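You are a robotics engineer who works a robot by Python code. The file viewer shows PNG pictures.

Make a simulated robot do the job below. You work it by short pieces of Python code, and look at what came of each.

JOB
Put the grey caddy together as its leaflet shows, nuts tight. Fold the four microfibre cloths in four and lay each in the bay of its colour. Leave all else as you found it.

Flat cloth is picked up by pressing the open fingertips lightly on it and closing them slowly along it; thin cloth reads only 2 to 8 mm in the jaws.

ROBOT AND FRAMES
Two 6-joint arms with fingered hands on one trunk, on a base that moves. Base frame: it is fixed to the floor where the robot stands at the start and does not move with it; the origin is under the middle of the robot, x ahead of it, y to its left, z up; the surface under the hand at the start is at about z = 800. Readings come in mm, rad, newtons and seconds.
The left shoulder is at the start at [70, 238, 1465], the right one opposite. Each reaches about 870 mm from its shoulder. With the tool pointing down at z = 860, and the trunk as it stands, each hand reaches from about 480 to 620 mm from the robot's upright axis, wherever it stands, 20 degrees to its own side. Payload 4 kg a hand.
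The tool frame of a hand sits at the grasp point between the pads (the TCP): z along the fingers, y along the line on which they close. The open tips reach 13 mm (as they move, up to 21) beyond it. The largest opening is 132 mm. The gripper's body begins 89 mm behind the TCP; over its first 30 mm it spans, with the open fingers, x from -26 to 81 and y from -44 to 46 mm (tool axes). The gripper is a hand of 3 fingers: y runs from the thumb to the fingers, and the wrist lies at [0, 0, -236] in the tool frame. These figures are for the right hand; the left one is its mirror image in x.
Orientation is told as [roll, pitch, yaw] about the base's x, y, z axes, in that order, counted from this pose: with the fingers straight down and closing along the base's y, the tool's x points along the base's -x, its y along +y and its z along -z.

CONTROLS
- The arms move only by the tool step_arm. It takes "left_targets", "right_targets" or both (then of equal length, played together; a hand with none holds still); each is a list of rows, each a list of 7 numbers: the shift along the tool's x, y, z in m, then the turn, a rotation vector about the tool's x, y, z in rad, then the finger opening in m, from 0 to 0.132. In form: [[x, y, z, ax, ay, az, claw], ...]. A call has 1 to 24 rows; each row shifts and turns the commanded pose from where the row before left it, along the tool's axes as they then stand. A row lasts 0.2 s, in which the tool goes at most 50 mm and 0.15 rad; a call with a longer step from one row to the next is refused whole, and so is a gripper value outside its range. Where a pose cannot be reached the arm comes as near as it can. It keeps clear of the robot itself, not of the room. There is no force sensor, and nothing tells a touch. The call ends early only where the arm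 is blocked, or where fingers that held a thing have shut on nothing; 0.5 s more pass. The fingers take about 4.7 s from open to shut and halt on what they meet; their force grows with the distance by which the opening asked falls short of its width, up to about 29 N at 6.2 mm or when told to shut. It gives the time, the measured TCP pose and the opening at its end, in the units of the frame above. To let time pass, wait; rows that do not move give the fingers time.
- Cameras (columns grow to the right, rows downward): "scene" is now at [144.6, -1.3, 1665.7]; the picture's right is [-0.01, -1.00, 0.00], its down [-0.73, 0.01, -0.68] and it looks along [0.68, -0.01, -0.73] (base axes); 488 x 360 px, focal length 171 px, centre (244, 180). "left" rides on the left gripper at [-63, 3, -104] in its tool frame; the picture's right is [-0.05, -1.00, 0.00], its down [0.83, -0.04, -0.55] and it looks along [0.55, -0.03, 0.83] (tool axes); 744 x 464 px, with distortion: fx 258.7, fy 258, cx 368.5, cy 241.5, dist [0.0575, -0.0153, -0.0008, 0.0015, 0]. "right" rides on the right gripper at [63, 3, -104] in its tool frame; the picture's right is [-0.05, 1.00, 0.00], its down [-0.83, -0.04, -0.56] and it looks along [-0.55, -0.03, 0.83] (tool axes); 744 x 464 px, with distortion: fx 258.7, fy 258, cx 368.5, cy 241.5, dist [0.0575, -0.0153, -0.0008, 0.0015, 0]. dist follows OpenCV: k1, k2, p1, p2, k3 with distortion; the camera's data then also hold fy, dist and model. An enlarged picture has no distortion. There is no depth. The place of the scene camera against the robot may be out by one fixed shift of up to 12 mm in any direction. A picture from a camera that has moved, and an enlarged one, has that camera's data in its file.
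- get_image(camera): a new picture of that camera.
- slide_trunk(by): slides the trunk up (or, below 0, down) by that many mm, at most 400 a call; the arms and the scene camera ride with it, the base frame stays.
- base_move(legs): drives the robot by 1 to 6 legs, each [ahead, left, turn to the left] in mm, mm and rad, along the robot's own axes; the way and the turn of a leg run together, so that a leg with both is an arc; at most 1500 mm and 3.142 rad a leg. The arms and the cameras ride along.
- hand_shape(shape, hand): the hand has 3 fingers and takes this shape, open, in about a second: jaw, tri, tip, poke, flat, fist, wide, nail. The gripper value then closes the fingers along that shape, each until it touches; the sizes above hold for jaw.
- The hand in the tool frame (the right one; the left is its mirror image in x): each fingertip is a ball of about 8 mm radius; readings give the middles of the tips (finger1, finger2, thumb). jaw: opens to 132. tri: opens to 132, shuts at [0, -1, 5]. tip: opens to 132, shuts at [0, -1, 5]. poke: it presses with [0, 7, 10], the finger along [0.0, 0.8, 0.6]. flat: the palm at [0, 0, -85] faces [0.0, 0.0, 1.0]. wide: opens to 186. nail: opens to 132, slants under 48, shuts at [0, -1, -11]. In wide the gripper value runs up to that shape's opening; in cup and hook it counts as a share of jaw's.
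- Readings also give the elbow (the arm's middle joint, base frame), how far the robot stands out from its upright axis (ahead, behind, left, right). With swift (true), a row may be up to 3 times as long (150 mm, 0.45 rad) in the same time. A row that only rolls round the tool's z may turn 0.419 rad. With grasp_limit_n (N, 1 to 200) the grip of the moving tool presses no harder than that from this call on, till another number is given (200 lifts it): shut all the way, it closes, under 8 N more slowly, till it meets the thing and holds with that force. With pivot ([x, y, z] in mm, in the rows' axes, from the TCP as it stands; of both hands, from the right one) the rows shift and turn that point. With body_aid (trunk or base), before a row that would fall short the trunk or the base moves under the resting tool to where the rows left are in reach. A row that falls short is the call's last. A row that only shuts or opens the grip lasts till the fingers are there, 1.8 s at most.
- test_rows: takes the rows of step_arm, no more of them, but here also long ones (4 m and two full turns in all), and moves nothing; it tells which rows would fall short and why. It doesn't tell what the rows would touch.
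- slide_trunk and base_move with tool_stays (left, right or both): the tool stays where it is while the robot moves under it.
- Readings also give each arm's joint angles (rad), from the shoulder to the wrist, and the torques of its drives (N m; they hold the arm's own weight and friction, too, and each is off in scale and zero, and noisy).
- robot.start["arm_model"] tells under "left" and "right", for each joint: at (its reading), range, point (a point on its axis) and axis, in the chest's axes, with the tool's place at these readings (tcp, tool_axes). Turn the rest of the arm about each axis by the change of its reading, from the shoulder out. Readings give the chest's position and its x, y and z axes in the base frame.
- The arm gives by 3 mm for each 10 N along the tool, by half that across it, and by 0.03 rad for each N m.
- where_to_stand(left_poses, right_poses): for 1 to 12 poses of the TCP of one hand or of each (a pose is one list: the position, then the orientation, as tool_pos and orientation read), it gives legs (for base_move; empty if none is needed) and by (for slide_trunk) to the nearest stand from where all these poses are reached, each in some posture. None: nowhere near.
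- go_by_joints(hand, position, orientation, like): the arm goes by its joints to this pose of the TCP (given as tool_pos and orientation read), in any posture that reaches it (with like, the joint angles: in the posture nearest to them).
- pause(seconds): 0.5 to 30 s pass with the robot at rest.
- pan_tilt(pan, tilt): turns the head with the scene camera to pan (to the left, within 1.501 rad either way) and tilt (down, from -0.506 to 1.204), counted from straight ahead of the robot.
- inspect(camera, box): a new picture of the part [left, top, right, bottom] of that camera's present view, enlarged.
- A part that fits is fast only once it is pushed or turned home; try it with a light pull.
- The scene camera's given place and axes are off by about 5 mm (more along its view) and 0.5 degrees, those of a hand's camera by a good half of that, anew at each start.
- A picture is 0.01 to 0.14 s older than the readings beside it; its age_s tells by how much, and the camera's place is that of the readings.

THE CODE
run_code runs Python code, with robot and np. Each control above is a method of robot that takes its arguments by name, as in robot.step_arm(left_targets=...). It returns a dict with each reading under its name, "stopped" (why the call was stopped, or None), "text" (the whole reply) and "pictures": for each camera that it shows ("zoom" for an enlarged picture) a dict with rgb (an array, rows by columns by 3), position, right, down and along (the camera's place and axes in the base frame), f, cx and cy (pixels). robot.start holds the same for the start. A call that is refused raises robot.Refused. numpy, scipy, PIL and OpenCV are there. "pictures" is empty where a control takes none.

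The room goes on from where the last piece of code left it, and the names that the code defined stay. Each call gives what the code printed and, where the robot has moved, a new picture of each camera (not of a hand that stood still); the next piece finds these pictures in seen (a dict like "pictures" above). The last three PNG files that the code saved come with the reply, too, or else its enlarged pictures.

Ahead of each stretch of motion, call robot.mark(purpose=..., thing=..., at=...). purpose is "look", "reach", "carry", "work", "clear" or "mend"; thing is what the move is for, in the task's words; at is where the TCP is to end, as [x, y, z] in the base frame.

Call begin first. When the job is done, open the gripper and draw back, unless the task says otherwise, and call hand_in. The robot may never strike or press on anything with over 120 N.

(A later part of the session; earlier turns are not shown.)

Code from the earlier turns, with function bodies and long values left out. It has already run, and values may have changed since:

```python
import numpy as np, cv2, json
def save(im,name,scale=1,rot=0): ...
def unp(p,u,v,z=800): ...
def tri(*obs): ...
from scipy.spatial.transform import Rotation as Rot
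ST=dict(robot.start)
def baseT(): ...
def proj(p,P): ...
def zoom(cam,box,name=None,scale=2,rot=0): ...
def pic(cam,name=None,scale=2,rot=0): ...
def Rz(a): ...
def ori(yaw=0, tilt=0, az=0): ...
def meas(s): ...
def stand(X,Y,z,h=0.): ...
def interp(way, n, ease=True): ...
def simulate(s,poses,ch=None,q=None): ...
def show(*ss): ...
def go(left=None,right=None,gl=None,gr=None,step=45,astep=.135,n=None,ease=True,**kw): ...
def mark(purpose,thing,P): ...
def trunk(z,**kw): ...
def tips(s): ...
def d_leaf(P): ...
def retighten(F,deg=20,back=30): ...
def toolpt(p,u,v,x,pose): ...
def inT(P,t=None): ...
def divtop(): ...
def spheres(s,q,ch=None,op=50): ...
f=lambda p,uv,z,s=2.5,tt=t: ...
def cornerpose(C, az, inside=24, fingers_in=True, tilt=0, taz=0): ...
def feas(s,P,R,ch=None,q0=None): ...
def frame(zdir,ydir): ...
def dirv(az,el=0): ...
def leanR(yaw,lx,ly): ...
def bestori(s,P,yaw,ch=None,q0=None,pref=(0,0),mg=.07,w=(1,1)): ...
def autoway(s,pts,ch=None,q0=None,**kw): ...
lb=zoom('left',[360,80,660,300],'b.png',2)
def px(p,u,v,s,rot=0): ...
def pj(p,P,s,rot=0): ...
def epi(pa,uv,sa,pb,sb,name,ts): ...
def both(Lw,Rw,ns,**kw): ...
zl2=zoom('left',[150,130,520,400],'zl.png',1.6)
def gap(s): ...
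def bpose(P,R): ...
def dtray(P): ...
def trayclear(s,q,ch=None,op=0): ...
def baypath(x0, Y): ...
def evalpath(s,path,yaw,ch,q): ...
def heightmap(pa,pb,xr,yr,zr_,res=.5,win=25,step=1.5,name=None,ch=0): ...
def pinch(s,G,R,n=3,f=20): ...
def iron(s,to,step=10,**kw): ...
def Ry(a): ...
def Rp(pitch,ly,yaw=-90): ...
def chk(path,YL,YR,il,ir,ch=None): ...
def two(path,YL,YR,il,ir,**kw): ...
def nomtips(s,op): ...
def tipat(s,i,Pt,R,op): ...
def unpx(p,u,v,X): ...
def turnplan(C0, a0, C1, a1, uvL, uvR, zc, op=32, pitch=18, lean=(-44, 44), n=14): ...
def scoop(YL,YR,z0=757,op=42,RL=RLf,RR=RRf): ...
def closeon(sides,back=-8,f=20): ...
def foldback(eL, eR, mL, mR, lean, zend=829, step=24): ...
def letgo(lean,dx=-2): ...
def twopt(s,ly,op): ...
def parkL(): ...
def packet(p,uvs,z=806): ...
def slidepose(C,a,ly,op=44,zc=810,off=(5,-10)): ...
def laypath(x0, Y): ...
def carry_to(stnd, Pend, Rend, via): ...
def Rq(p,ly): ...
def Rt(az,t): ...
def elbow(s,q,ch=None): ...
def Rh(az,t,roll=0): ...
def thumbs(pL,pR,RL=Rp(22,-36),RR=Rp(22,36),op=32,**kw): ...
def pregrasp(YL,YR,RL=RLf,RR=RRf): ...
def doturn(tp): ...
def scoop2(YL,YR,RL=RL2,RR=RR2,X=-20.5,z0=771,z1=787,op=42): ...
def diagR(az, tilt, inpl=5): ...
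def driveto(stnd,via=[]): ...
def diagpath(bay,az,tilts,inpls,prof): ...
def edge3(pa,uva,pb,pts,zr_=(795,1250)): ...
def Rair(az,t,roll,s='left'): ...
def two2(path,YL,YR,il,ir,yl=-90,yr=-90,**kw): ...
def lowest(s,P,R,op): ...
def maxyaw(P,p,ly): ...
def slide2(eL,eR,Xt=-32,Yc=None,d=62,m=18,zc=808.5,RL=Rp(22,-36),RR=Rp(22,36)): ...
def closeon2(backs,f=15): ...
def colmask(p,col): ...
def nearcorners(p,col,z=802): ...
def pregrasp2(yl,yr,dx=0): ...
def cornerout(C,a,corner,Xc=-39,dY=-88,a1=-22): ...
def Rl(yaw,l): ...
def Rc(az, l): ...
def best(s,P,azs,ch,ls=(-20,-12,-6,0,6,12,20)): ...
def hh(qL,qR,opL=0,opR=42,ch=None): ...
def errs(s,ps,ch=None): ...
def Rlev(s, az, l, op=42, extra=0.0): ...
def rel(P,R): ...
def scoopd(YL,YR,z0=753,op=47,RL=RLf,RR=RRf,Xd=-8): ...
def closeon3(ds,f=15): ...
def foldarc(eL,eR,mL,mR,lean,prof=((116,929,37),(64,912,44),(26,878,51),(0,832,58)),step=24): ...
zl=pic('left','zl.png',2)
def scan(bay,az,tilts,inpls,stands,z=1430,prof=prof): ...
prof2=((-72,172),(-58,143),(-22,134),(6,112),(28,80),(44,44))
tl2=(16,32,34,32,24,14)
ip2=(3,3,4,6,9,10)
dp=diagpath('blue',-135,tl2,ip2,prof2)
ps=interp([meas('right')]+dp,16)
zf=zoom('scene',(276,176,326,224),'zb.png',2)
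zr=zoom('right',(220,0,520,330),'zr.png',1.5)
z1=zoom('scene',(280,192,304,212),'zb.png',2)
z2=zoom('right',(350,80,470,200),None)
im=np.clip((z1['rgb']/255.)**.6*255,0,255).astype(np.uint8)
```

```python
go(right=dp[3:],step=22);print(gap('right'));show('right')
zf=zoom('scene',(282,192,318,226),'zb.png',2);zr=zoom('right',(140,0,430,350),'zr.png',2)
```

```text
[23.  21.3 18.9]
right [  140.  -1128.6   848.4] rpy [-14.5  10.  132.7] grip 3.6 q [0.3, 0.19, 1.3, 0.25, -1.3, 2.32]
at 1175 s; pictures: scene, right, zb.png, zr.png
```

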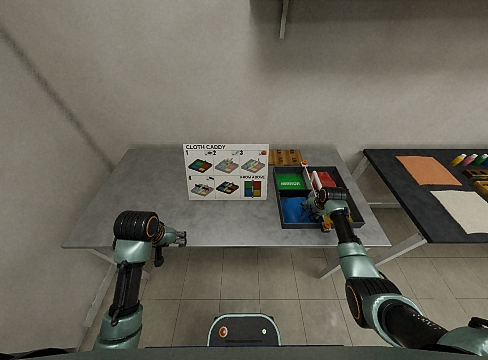

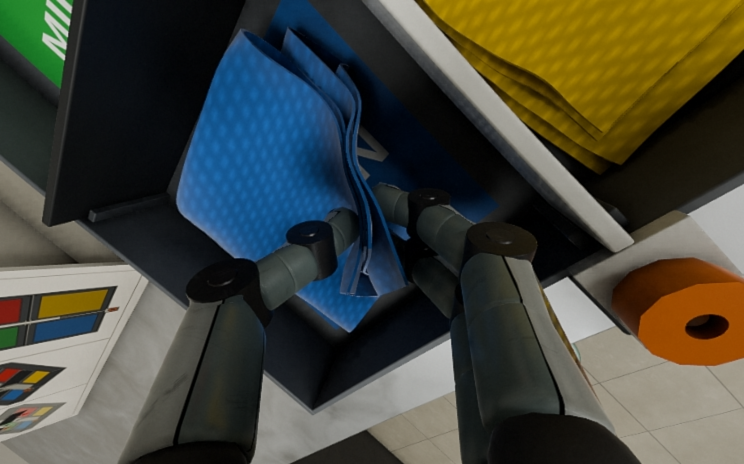

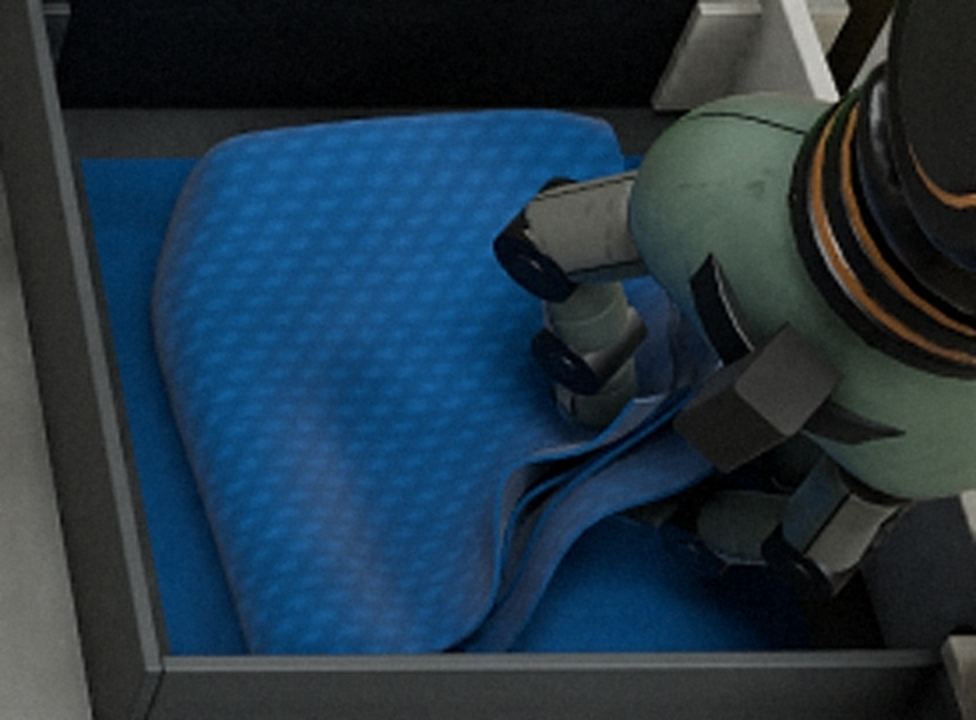

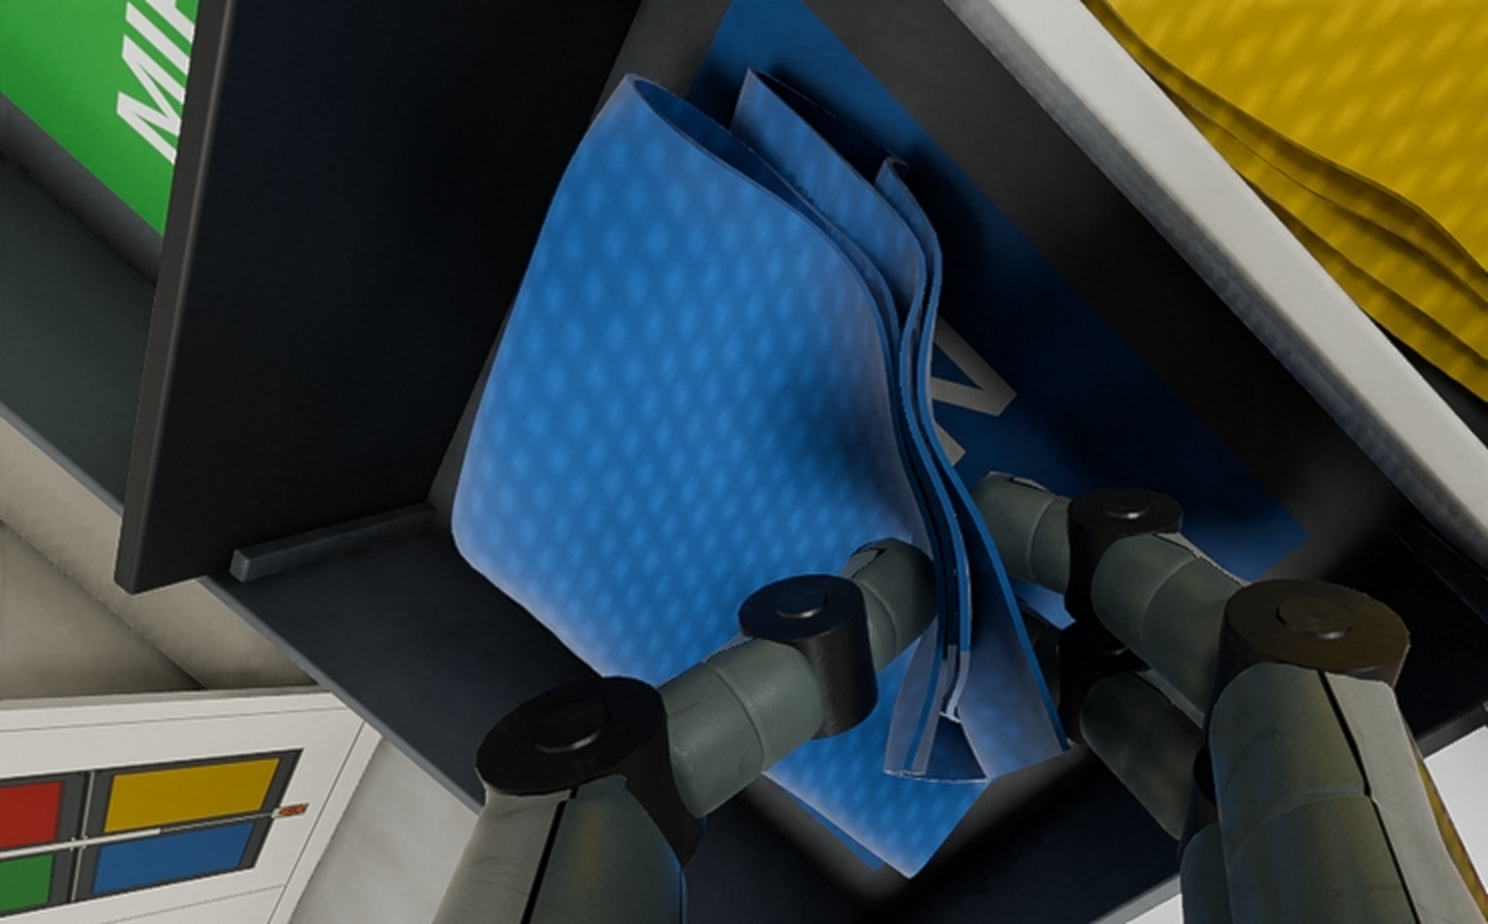

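```python
print('tip',tri(px(zf,213,148,2),px(zr,455,540,2)));print('top roll end',tri(px(zf,610,124,2),px(zr,632,75,2)))
for nm,uv in(('lower roll end',(750,68)),('pleat',(897,160)),('near-left',(914,876))):
    print(nm,[np.round(unp(*px(zr,*uv,2),z)) for z in(808,818,828)])
print('left bulge',edge3(zf,(152,310),zr,[(455,540),(520,605),(610,675)]))
```

```text
tip (array([  225.3, -1047. ,   836.4]), [0.4, 0.4])
top roll end (array([  234.5, -1148.6,   832.9]), [0.1, 0.1])
lower roll end [array([  233., -1159.,   808.]), array([  227., -1160.,   818.]), array([  221., -1162.,   828.])]
pleat [array([  202., -1166.,   808.]), array([  198., -1167.,   818.]), array([  194., -1168.,   828.])]
near-left [array([   87., -1037.,   808.]), array([   91., -1047.,   818.]), array([   95., -1056.,   828.])]
left bulge (array([  188.1, -1028.8,   820.3]), 0.4)
at 1175 s; pictures: none, as the robot has not moved
```

```python
P,R=meas('right');u=dirv(-135)
w=[(P+u*6+[0,0,14],R),(P+u*16+[0,0,34],diagR(-135,12,10)),(P+u*20+[0,0,62],diagR(-135,10,10)),(P+u*6+[0,0,110],diagR(-135,8,8))]
ps=interp([meas('right')]+w,8);print([trayclear('right',q,None,20)[0] for q in simulate('right',ps)[2]])
mark('clear','blue cloth',w[-1][0])
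go(right=[(P+u*2+[0,0,2],R)],n=3,gr=[10,16,20],ease=False)
go(right=w,step=22,gr=20)
zf=zoom('scene',(282,192,318,226),'zb.png',2);zr=zoom('right',(200,0,520,260),'zr.png',2)
```

```text
[13, 21, 24, 34, 47, 61, 60, 60]
at 1178 s; pictures: scene, right, zb.png, zr.png
```

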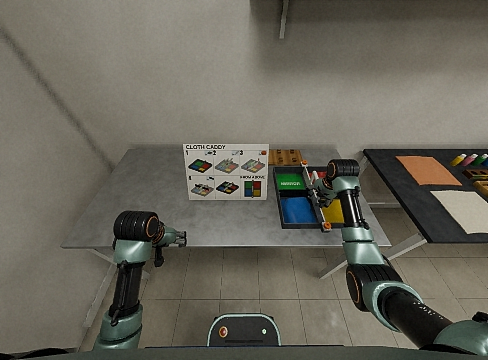

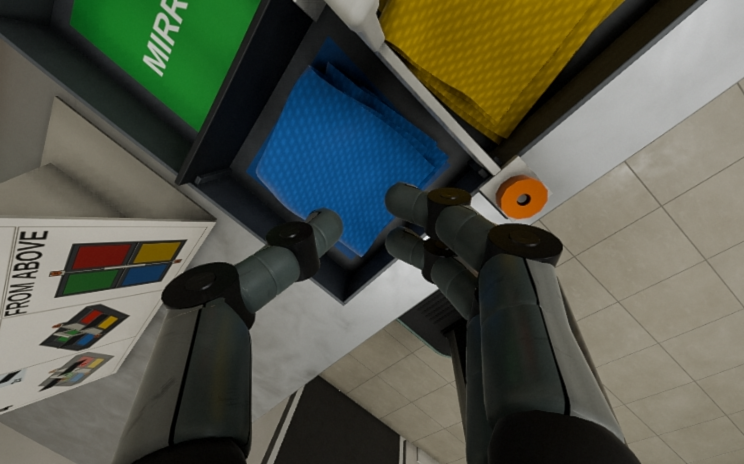

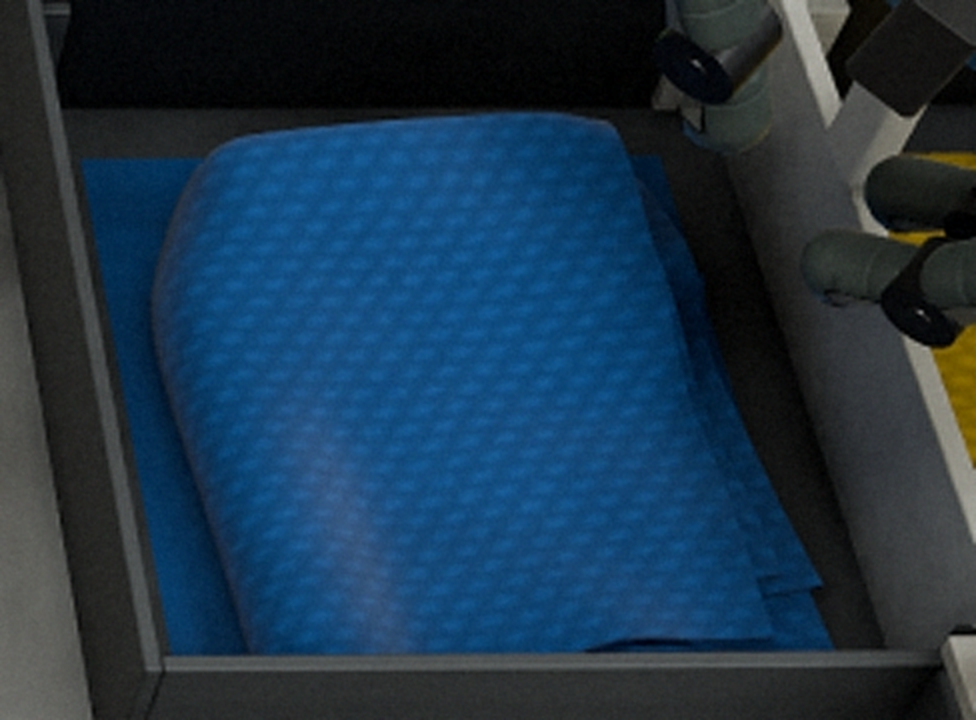

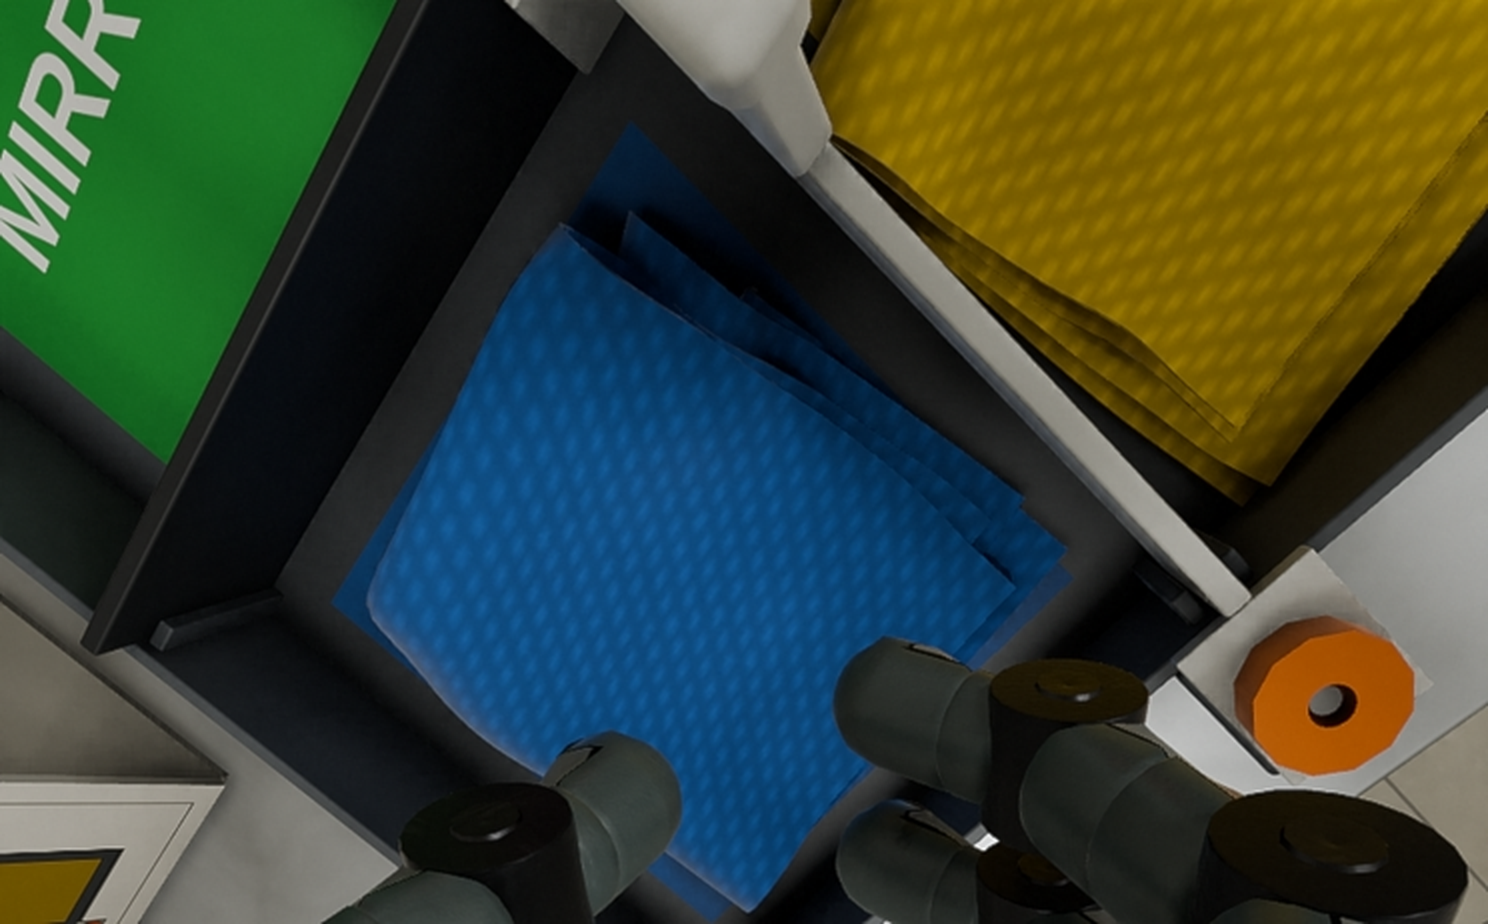

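```python
Rq=diagR(-135,6,4);G=np.array([200,-1064,829.])
w=[(G+u*22+[0,0,62],Rq),(G+u*6+[0,0,18],Rq),(G,Rq)]
ps=interp([meas('right')]+w,8);print(errs('right',ps),[trayclear('right',q,None,20)[0] for q in simulate('right',ps)[2]])
mark('work','blue cloth',G);go(right=w,step=26);go(right=[(G-u*8,Rq)],n=2);print(meas('right')[0])
mark('clear','blue cloth',G+[0,0,120]);go(right=[(G-u*8+[0,0,30],Rq),(G+u*30+[0,0,125],diagR(-135,8,4))],step=35)
zf=zoom('scene',(282,192,318,226),'zb.png',2);zr=zoom('right',(200,0,520,260),'zr.png',2)
```

```text
[(0, 0.31), (0, 0.35), (0, 0.32), (0, 0.31), (0, 0.3), (0, 0.3), (0, 0.3), (0, 0.31)] [58, 57, 59, 60, 56, 43, 30, 27]
[  206.3 -1057.7   826.1]
at 1183 s; pictures: scene, right, zb.png, zr.png
```

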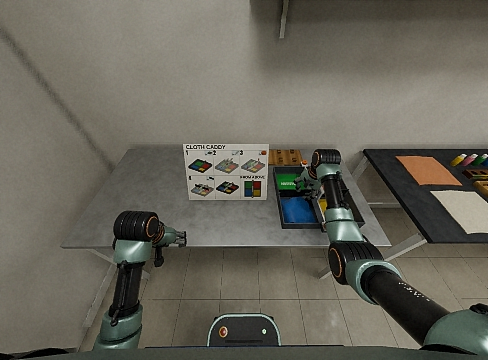

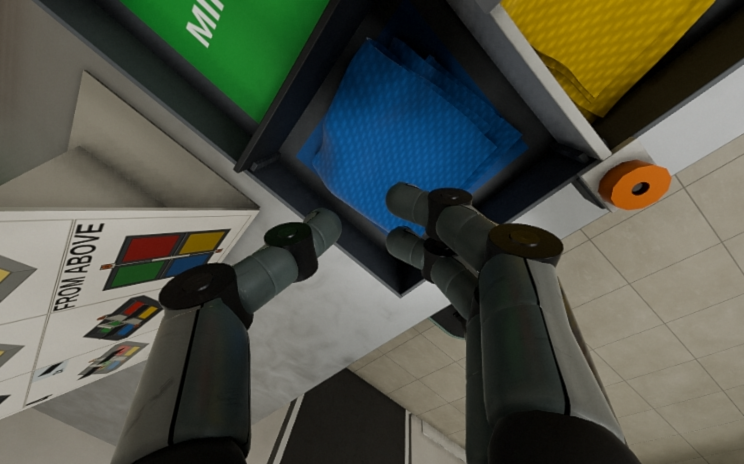

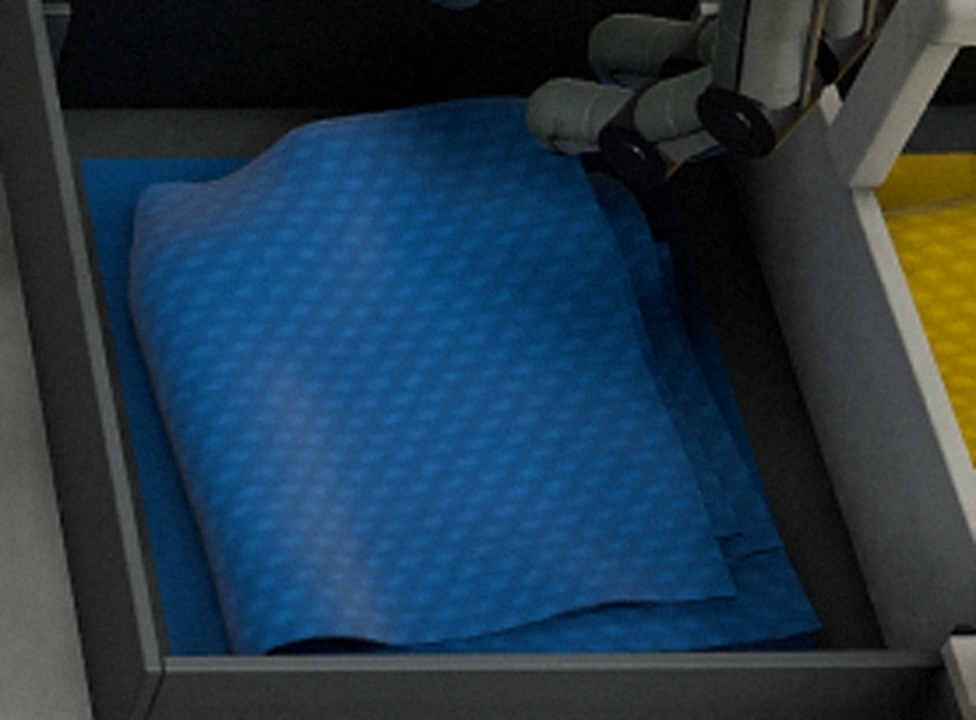

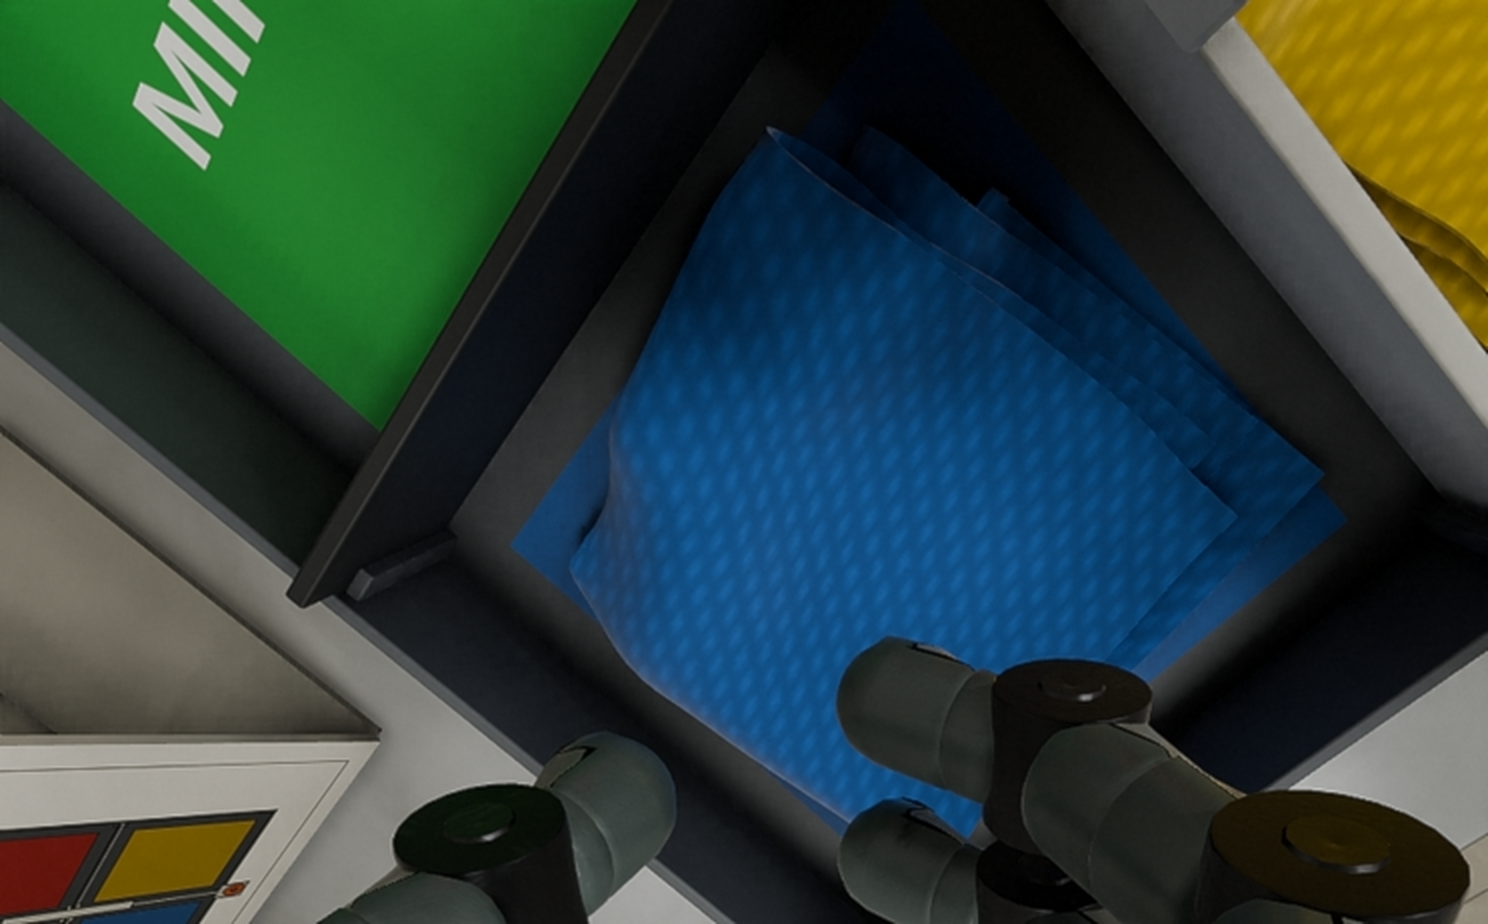

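```python
print('hump',tri(px(zf,295,128,2),px(zr,615,430,2)),'tip',tri(px(zf,148,186,2),px(zr,571,570,2)))
print('top corner',tri(px(zf,733,597,2),px(zr,1237,516,2)),'bottom',tri(px(zf,820,630,2),px(zr,1325,472,2)))
print('pleat',tri(px(zf,668,242,2),px(zr,997,189,2)),'lower roll',tri(px(zf,615,178,2),px(zr,868,128,2)))
print('2nd',unp(*px(zr,1215,445,2),812),'3rd',unp(*px(zr,1258,410,2),809))
print('top roll end',[np.round(unp(*px(zr,769,128,2),z)) for z in(825,835)])
im=np.clip((zr['rgb']/255.)**.55*255,0,255).astype(np.uint8);z3=zoom('right',(350,10,480,150));save(np.clip((z3['rgb']/255.)**.5*255,0,255).astype(np.uint8),'zr.png',2)
```

```text
hump (array([  236.8, -1071.7,   827.2]), [0.7, 0.7]) tip (array([  226.5, -1034.4,   817.5]), [0.2, 0.2])
top corner (array([  116.3, -1155.3,   809.2]), [0.4, 0.4]) bottom (array([  109.4, -1174.6,   806.2]), [0.4, 0.4])
pleat (array([  206.2, -1159.5,   822.1]), [0.7, 0.7]) lower roll (array([  232.2, -1152.2,   814.5]), [2.0, 2.0])
2nd [  133.4 -1161.3   812. ] 3rd [  131.9 -1172.2   809. ]
top roll end [array([  247., -1137.,   825.]), array([  245., -1137.,   835.])]
at 1183 s; pictures: zr.png
```

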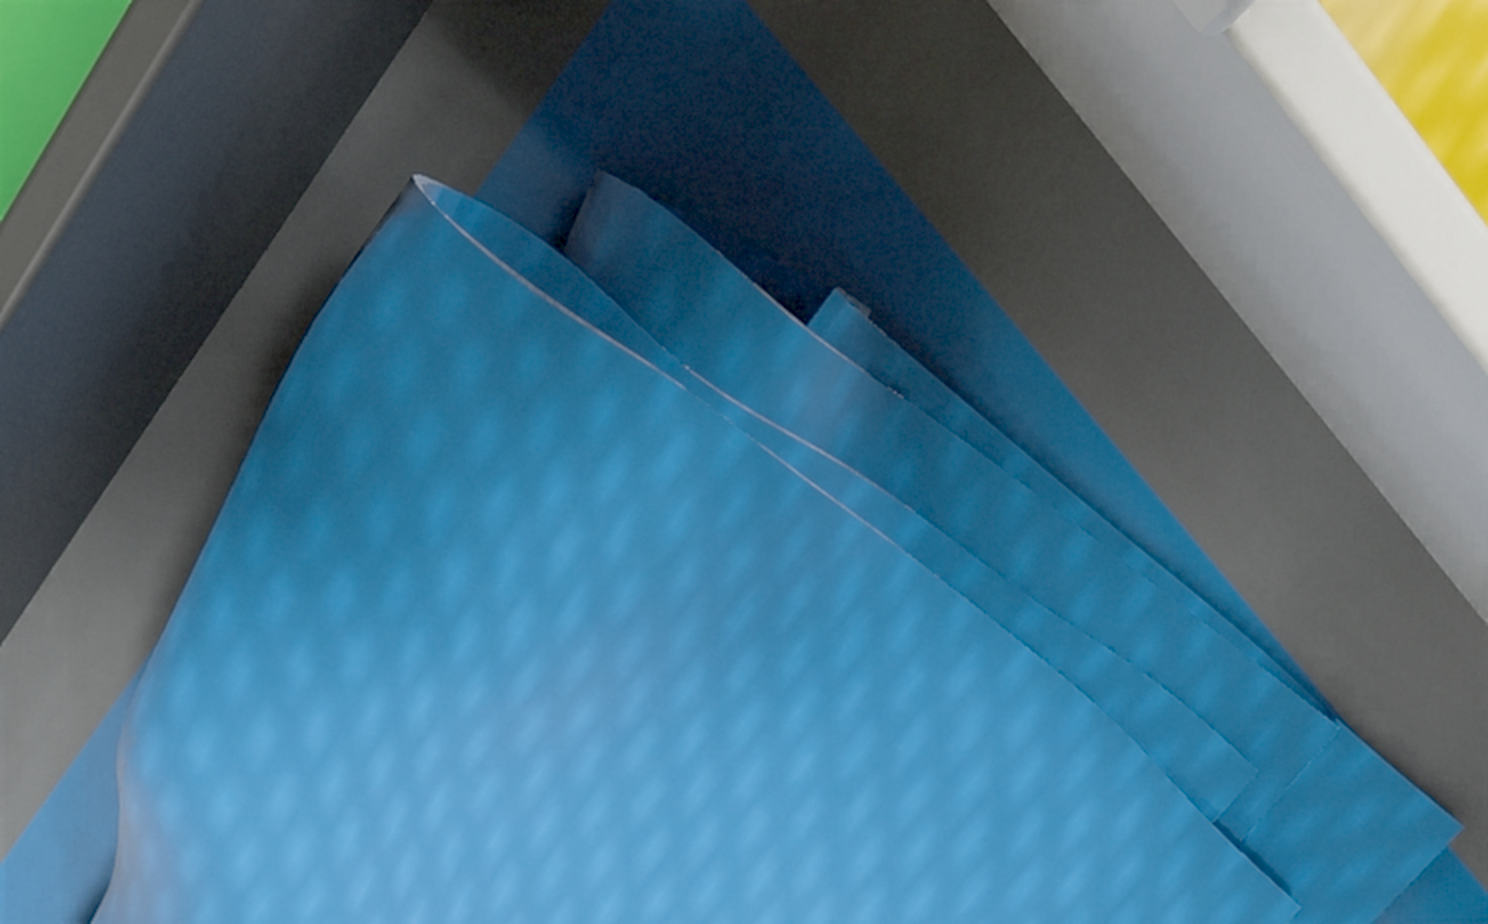

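```python
zy=zoom('scene',(300,165,370,232),'zb.png',2)
pl=pic('left','l.png',1.5);pr=pic('right','r.png',1.5)
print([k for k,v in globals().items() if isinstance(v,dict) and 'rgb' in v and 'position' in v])
```

```text
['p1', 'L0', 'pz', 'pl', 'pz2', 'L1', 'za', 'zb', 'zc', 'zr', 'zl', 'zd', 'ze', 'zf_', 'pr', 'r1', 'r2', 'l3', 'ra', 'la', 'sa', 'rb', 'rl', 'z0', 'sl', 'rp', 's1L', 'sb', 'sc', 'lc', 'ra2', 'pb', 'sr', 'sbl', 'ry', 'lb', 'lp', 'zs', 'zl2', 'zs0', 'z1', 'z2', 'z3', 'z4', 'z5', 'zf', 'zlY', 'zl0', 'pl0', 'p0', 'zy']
at 1183 s; pictures: zb.png, l.png, r.png
```

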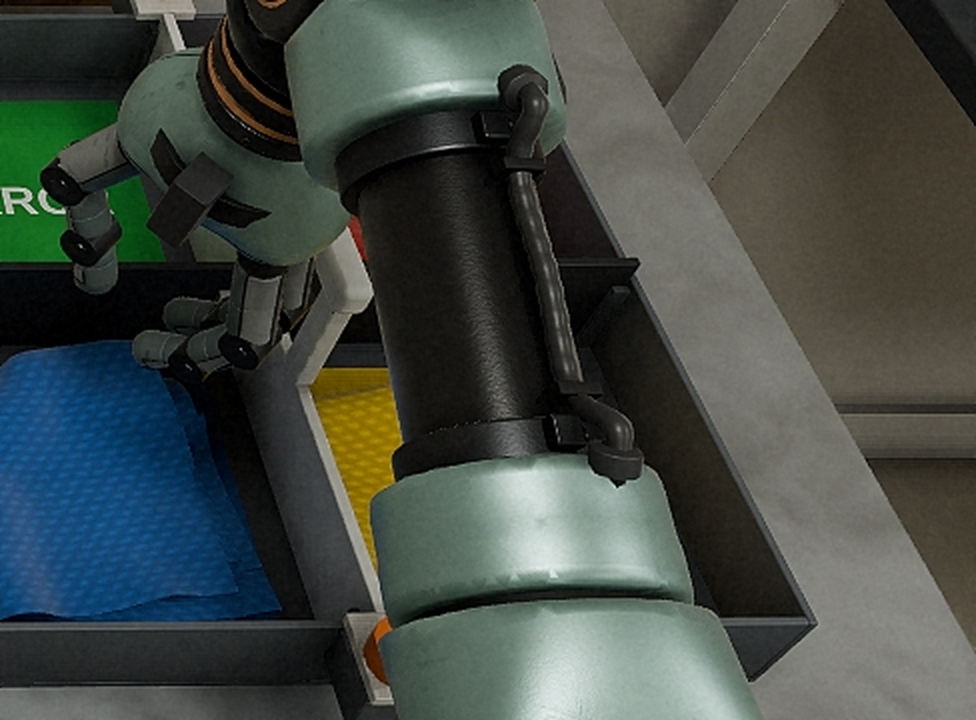

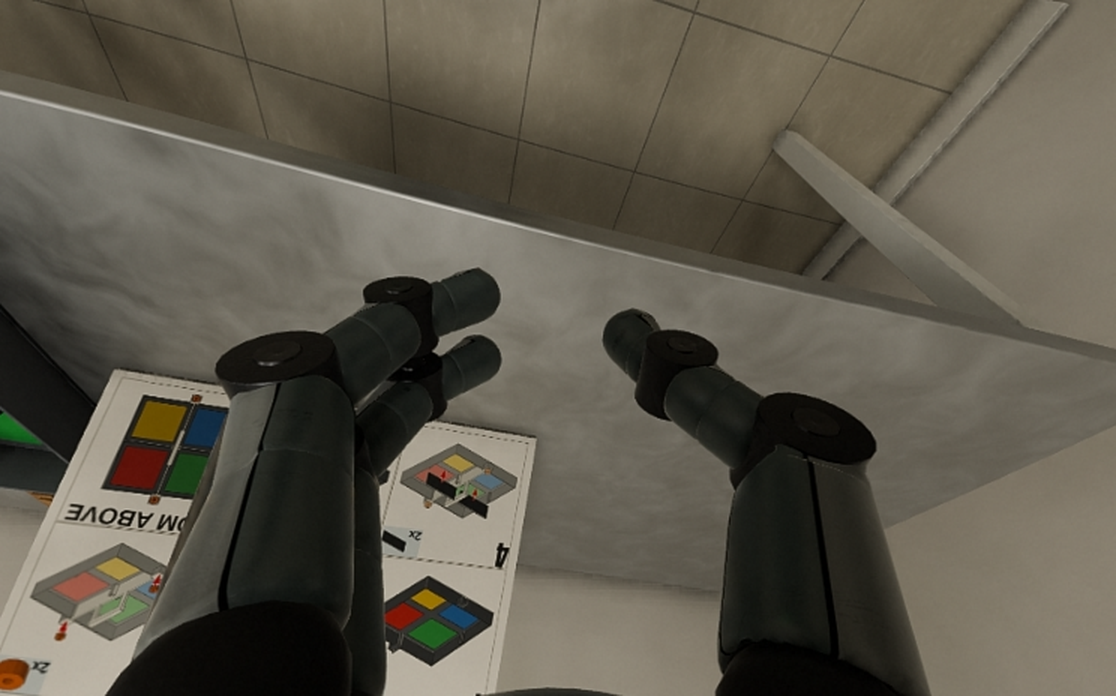

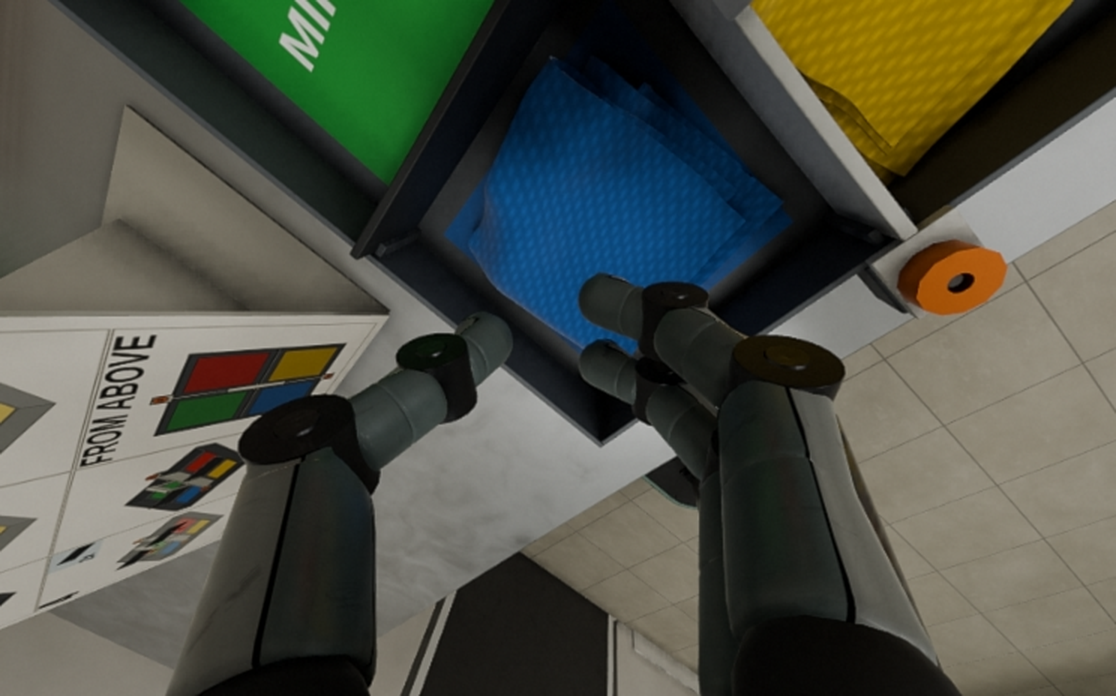

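```python
res=[]
for k,v in list(globals().items()):
    if isinstance(v,dict) and 'rgb' in v and 'position' in v:
        try:
            P=np.array([[600,-600,810.]]);d=(P[0]-v['position'])@v['along']
            uv=proj(v,P)[0];H,W_=v['rgb'].shape[:2]
            if d>0 and 0<uv[0]<W_ and 0<uv[1]<H:
                hsv=cv2.cvtColor(np.ascontiguousarray(v['rgb']),cv2.COLOR_RGB2HSV);r=int(v['f']*110/d)
                sub=hsv[max(0,int(uv[1])-r):int(uv[1])+r,max(0,int(uv[0])-r):int(uv[0])+r]
                n=((sub[...,0]>45)&(sub[...,0]<80)&(sub[...,1]>110)).sum();res.append((int(n),k,np.round(v['position']).tolist()))
        except Exception as e: pass
print(sorted(res,reverse=True)[:8])
for i,(n,k,_) in enumerate(sorted(res,reverse=True)[:3]): save(globals()[k]['rgb'],'g%d.png'%i,1.6)
```

```text
[(5054, 'lb', [142.0, -169.0, 1307.0]), (3374, 'zl2', [255.0, -49.0, 914.0]), (2288, 'zl', [7.0, -99.0, 1029.0]), (680, 'zs', [-297.0, -209.0, 1531.0]), (173, 'zd', [-154.0, -1108.0, 1653.0]), (73, 'zs0', [-192.0, -229.0, 1529.0]), (66, 'p0', [-187.0, -314.0, 1618.0]), (40, 'zf_', [-154.0, -1108.0, 1653.0])]
at 1183 s; pictures: g0.png, g1.png, g2.png
```

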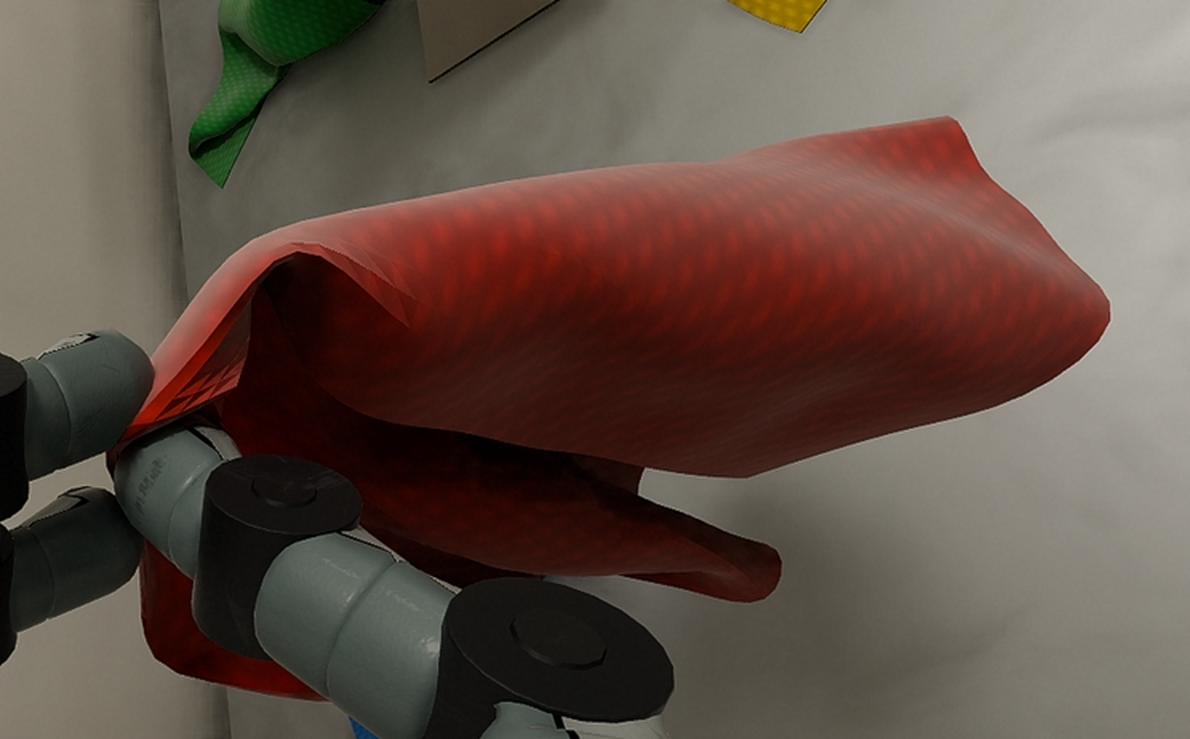

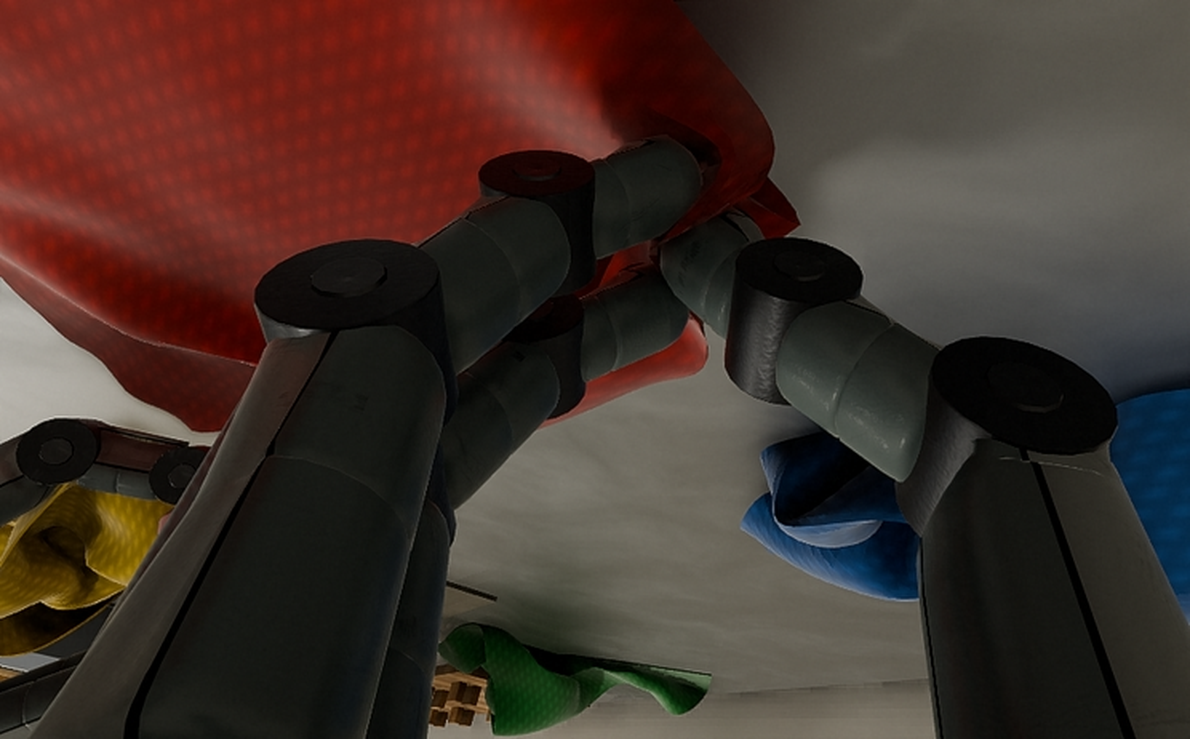

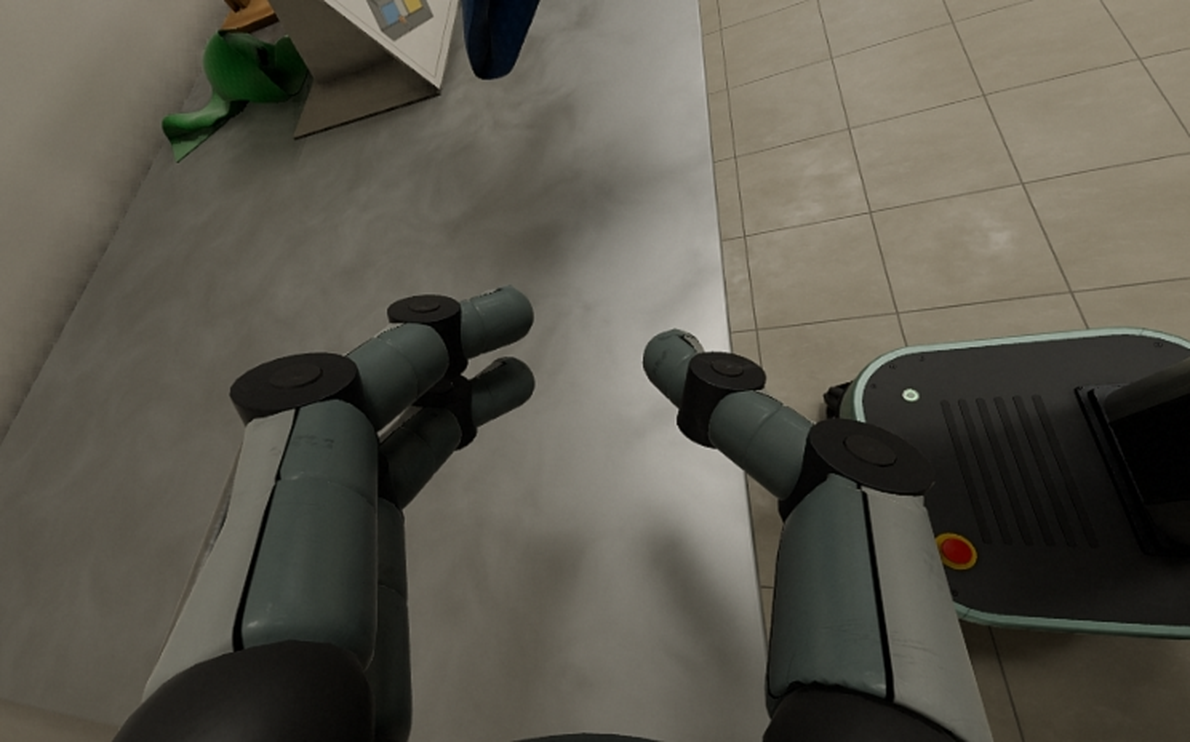

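```python
print('corner',tri(px(lb,222,187,1.6),px(zl2,711,675,1.6),px(zl,177,162,1.6)))
print('ridge end',tri(px(lb,190,148,1.6),px(zl2,682,713,1.6),px(zl,163,124,1.6)))
print('neck',tri(px(lb,225,45,1.6),px(zl2,607,688,1.6)),'edge pt',unp(*px(lb,280,78,1.6),802),'leaflet foot',unp(*px(lb,430,82,1.6),802))
print('big hump',tri(px(zl2,520,735,1.6),px(zl,205,62,1.6)))
```

```text
corner (array([ 633.8, -544.9,  801.5]), [0.7, 1.0, 1.4])
ridge end (array([ 636.8, -578.5,  827. ]), [5.1, 2.0, 3.7])
neck (array([ 603.2, -649.4,  813.2]), [0.4, 0.4]) edge pt [ 559.3 -597.9  802. ] leaflet foot [ 435.4 -520.   802. ]
big hump (array([ 498.5, -574.8,  865.7]), [2.0, 2.0])
at 1183 s; pictures: none, as the robot has not moved
```

```python
Gg=np.array([626,-583,816.])
def cl2(s,q,ch,op=32):
    S=spheres(s,q,ch,op);return min(d_leaf(P)-r for P,r,n in S),min(700-P[0]-r for P,r,n in S)
def colclear(X,Y,h):
    c=[Rz(h)[:2,:2]@np.array([-55,y])+[X,Y] for y in(-112,112)];return -6.5-max(p[0] for p in c)
out=[]
for s,az in(('left',-50),('right',130)):
  for X in(-45,-15):
    for Y in((-380,-430,-480,-530) if s=='left' else(-420,-480,-540,-600)):
      for h in((-30,-20,-10) if s=='left' else(0,10,20,30)):
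        if colclear(X,Y,np.radians(h))<28: continue
        for z in(1350,1400,1450):
          ch=stand(X,Y,z,np.radians(h))
          for l,t in((8,0),(16,0),(8,12),(16,12),(8,-12),(16,-12)):
            R=Rot.from_rotvec(dirv(40)*np.radians(t)).as_matrix()@ori(az-90,l,40)
            m,q=feas(s,Gg,R,ch)
            if m>.04:
                a,b_=cl2(s,q,ch);out.append((round(min(a,b_,m*400,45)-l*.3-abs(t)*.4),s,X,Y,h,z,l,t,round(m,2),round(a),round(b_)))
for s in('left','right'):
    for o in sorted([o for o in out if o[1]==s],reverse=True)[:6]: print(o)
```

```text
(26, 'left', -45, -530, -30, 1400, 8, 0, 0.3, 30, 28)
(24, 'left', -45, -530, -30, 1450, 8, -12, 0.32, 31, 35)
(16, 'left', -45, -430, -30, 1350, 8, -12, 0.18, 23, 35)
(15, 'left', -45, -530, -20, 1400, 8, -12, 0.19, 22, 35)
(11, 'left', -45, -480, -30, 1400, 8, -12, 0.24, 18, 35)
(10, 'left', -45, -480, -30, 1350, 8, 0, 0.26, 12, 28)
(32, 'right', -45, -540, 20, 1450, 16, 0, 0.2, 37, 42)
(30, 'right', -15, -540, 10, 1400, 8, 0, 0.19, 32, 37)
(28, 'right', -15, -480, 10, 1450, 16, 0, 0.23, 33, 42)
(28, 'right', -45, -600, 20, 1400, 16, 12, 0.11, 38, 37)
(27, 'right', -45, -600, 30, 1450, 16, 12, 0.11, 58, 37)
(26, 'right', -45, -420, 30, 1450, 16, 12, 0.38, 36, 37)
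at 1183 s; pictures: none, as the robot has not moved
```

```python
RGg=ori(40,14,40);out=[]
for X in(-45,-25):
  for Y in(-480,-520,-560,-600):
    for h in(10,17,24):
      if colclear(X,Y,np.radians(h))<35: continue
      for z in(1420,1450,1480):
        ch=stand(X,Y,z,np.radians(h));m,q=feas('right',Gg,RGg,ch)
        if m>.05: a,b_=cl2('right',q,ch);out.append((round(a),X,Y,h,z,round(m,2),round(b_),np.round(q[3],2)))
for o in sorted(out,reverse=True)[:8]: print(o)
```

```text
(28, -45, -560, 17, 1420, 0.21, 41, np.float64(0.29))
(27, -45, -560, 24, 1450, 0.35, 41, np.float64(0.43))
(25, -25, -520, 10, 1420, 0.23, 41, np.float64(0.31))
(24, -25, -520, 17, 1450, 0.31, 41, np.float64(0.45))
(15, -25, -600, 17, 1420, 0.21, 41, np.float64(0.45))
(15, -45, -520, 24, 1450, 0.41, 41, np.float64(0.57))
(14, -25, -480, 17, 1450, 0.36, 41, np.float64(0.56))
(10, -45, -480, 24, 1450, 0.47, 41, np.float64(0.64))
at 1183 s; pictures: none, as the robot has not moved
```

```python
SG=(-45,-550,np.radians(21));CG=1445;cg=stand(SG[0],SG[1],CG,SG[2])
m,q=feas('right',Gg,ori(40,15,40),cg);print(m,cl2('right',q,cg),colclear(*SG))
Ph=np.array([570,-545,1130.]);Rhv=ori(30,30,32)
m,q=feas('right',Ph,Rhv,cg);print(m,np.round(q,2),cl2('right',q,cg))
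Pr_=Rz(-SG[2])@(Ph-[SG[0],SG[1],0]);Rr_=Rz(-SG[2])@Rhv;print(Pr_)
b=baseT();via=(-330,-600,np.radians(12))
for t in np.linspace(0,2,13):
    s0,s1=(b,via) if t<=1 else(via,SG);tt=t if t<=1 else t-1;s_=np.array(s0)*(1-tt)+np.array(s1)*tt
    print(np.round(cl2('right',q,stand(s_[0],s_[1],CG,s_[2]))),end=' ')
P1,R1=bpose(Pr_,Rr_);ch=stand(b[0],b[1],CG,b[2]);P0,R0=meas('right')
ps=interp([(P0+[0,0,60],R0),(P0*.5+P1*.5+[0,0,60],Rp(18,4,-110)),(P1,R1)],20);print(errs('right',ps,ch))
```

```text
0.29845810739461254 (np.float64(27.716447212859137), np.float64(41.49732363544251)) 49.70971310827247
0.1764412255915123 [ 0.3  0.   0.   1.9  0.1 -1.8 -1.7] (np.float64(99.12638390060846), np.float64(107.79726394613283))
[ 575.9 -215.7 1130. ]
[242. 545.] [214. 521.] [189. 497.] [167. 472.] [146. 448.] [126. 425.] [106. 403.] [ 66. 353.] [ 46. 303.] [ 44. 253.] [ 75. 204.] [104. 156.] [ 99. 108.] [(0, 0.31), (0, 0.29), (0, 0.27), (0, 0.26), (0, 0.24), (0, 0.23), (0, 0.21), (0, 0.2), (0, 0.18), (0, 0.17), (0, 0.17), (0, 0.18), (0, 0.18), (0, 0.19), (0, 0.18), (0, 0.17), (0, 0.17), (0, 0.17), (0, 0.17), (0, 0.18)]
at 1183 s; pictures: none, as the robot has not moved
```

```python
Pr_[2]=1150;mark('reach','green cloth',[570,-545,1150])
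trunk(CG);P0,R0=meas('right');P1,R1=bpose(Pr_,Rr_)
go(right=[(P0*.5+P1*.5+[0,0,15],Rp(18,4,-110)),(P1,R1)],gr=32,astep=.148,ease=False)
driveto(SG,[via]);show('right');print(ST['chest position'][2],cl2('right',ST['right_joint angles'],None))
zr=pic('right','zr.png',2);zf=zoom('scene',(255,180,335,250),'zb.png',2)
```

```text
base [ -42.5 -556.     0.4]
right [ 566.6 -552.  1152.3] rpy [  1.3 -30.3  29.2] grip 31.9 q [0.36, -0.01, 1.98, 0.1, -1.83, -1.68]
1444.9 (np.float64(103.44559062778322), np.float64(114.34784156154512))
at 1194 s; pictures: scene, right, left, zr.png, zb.png
```

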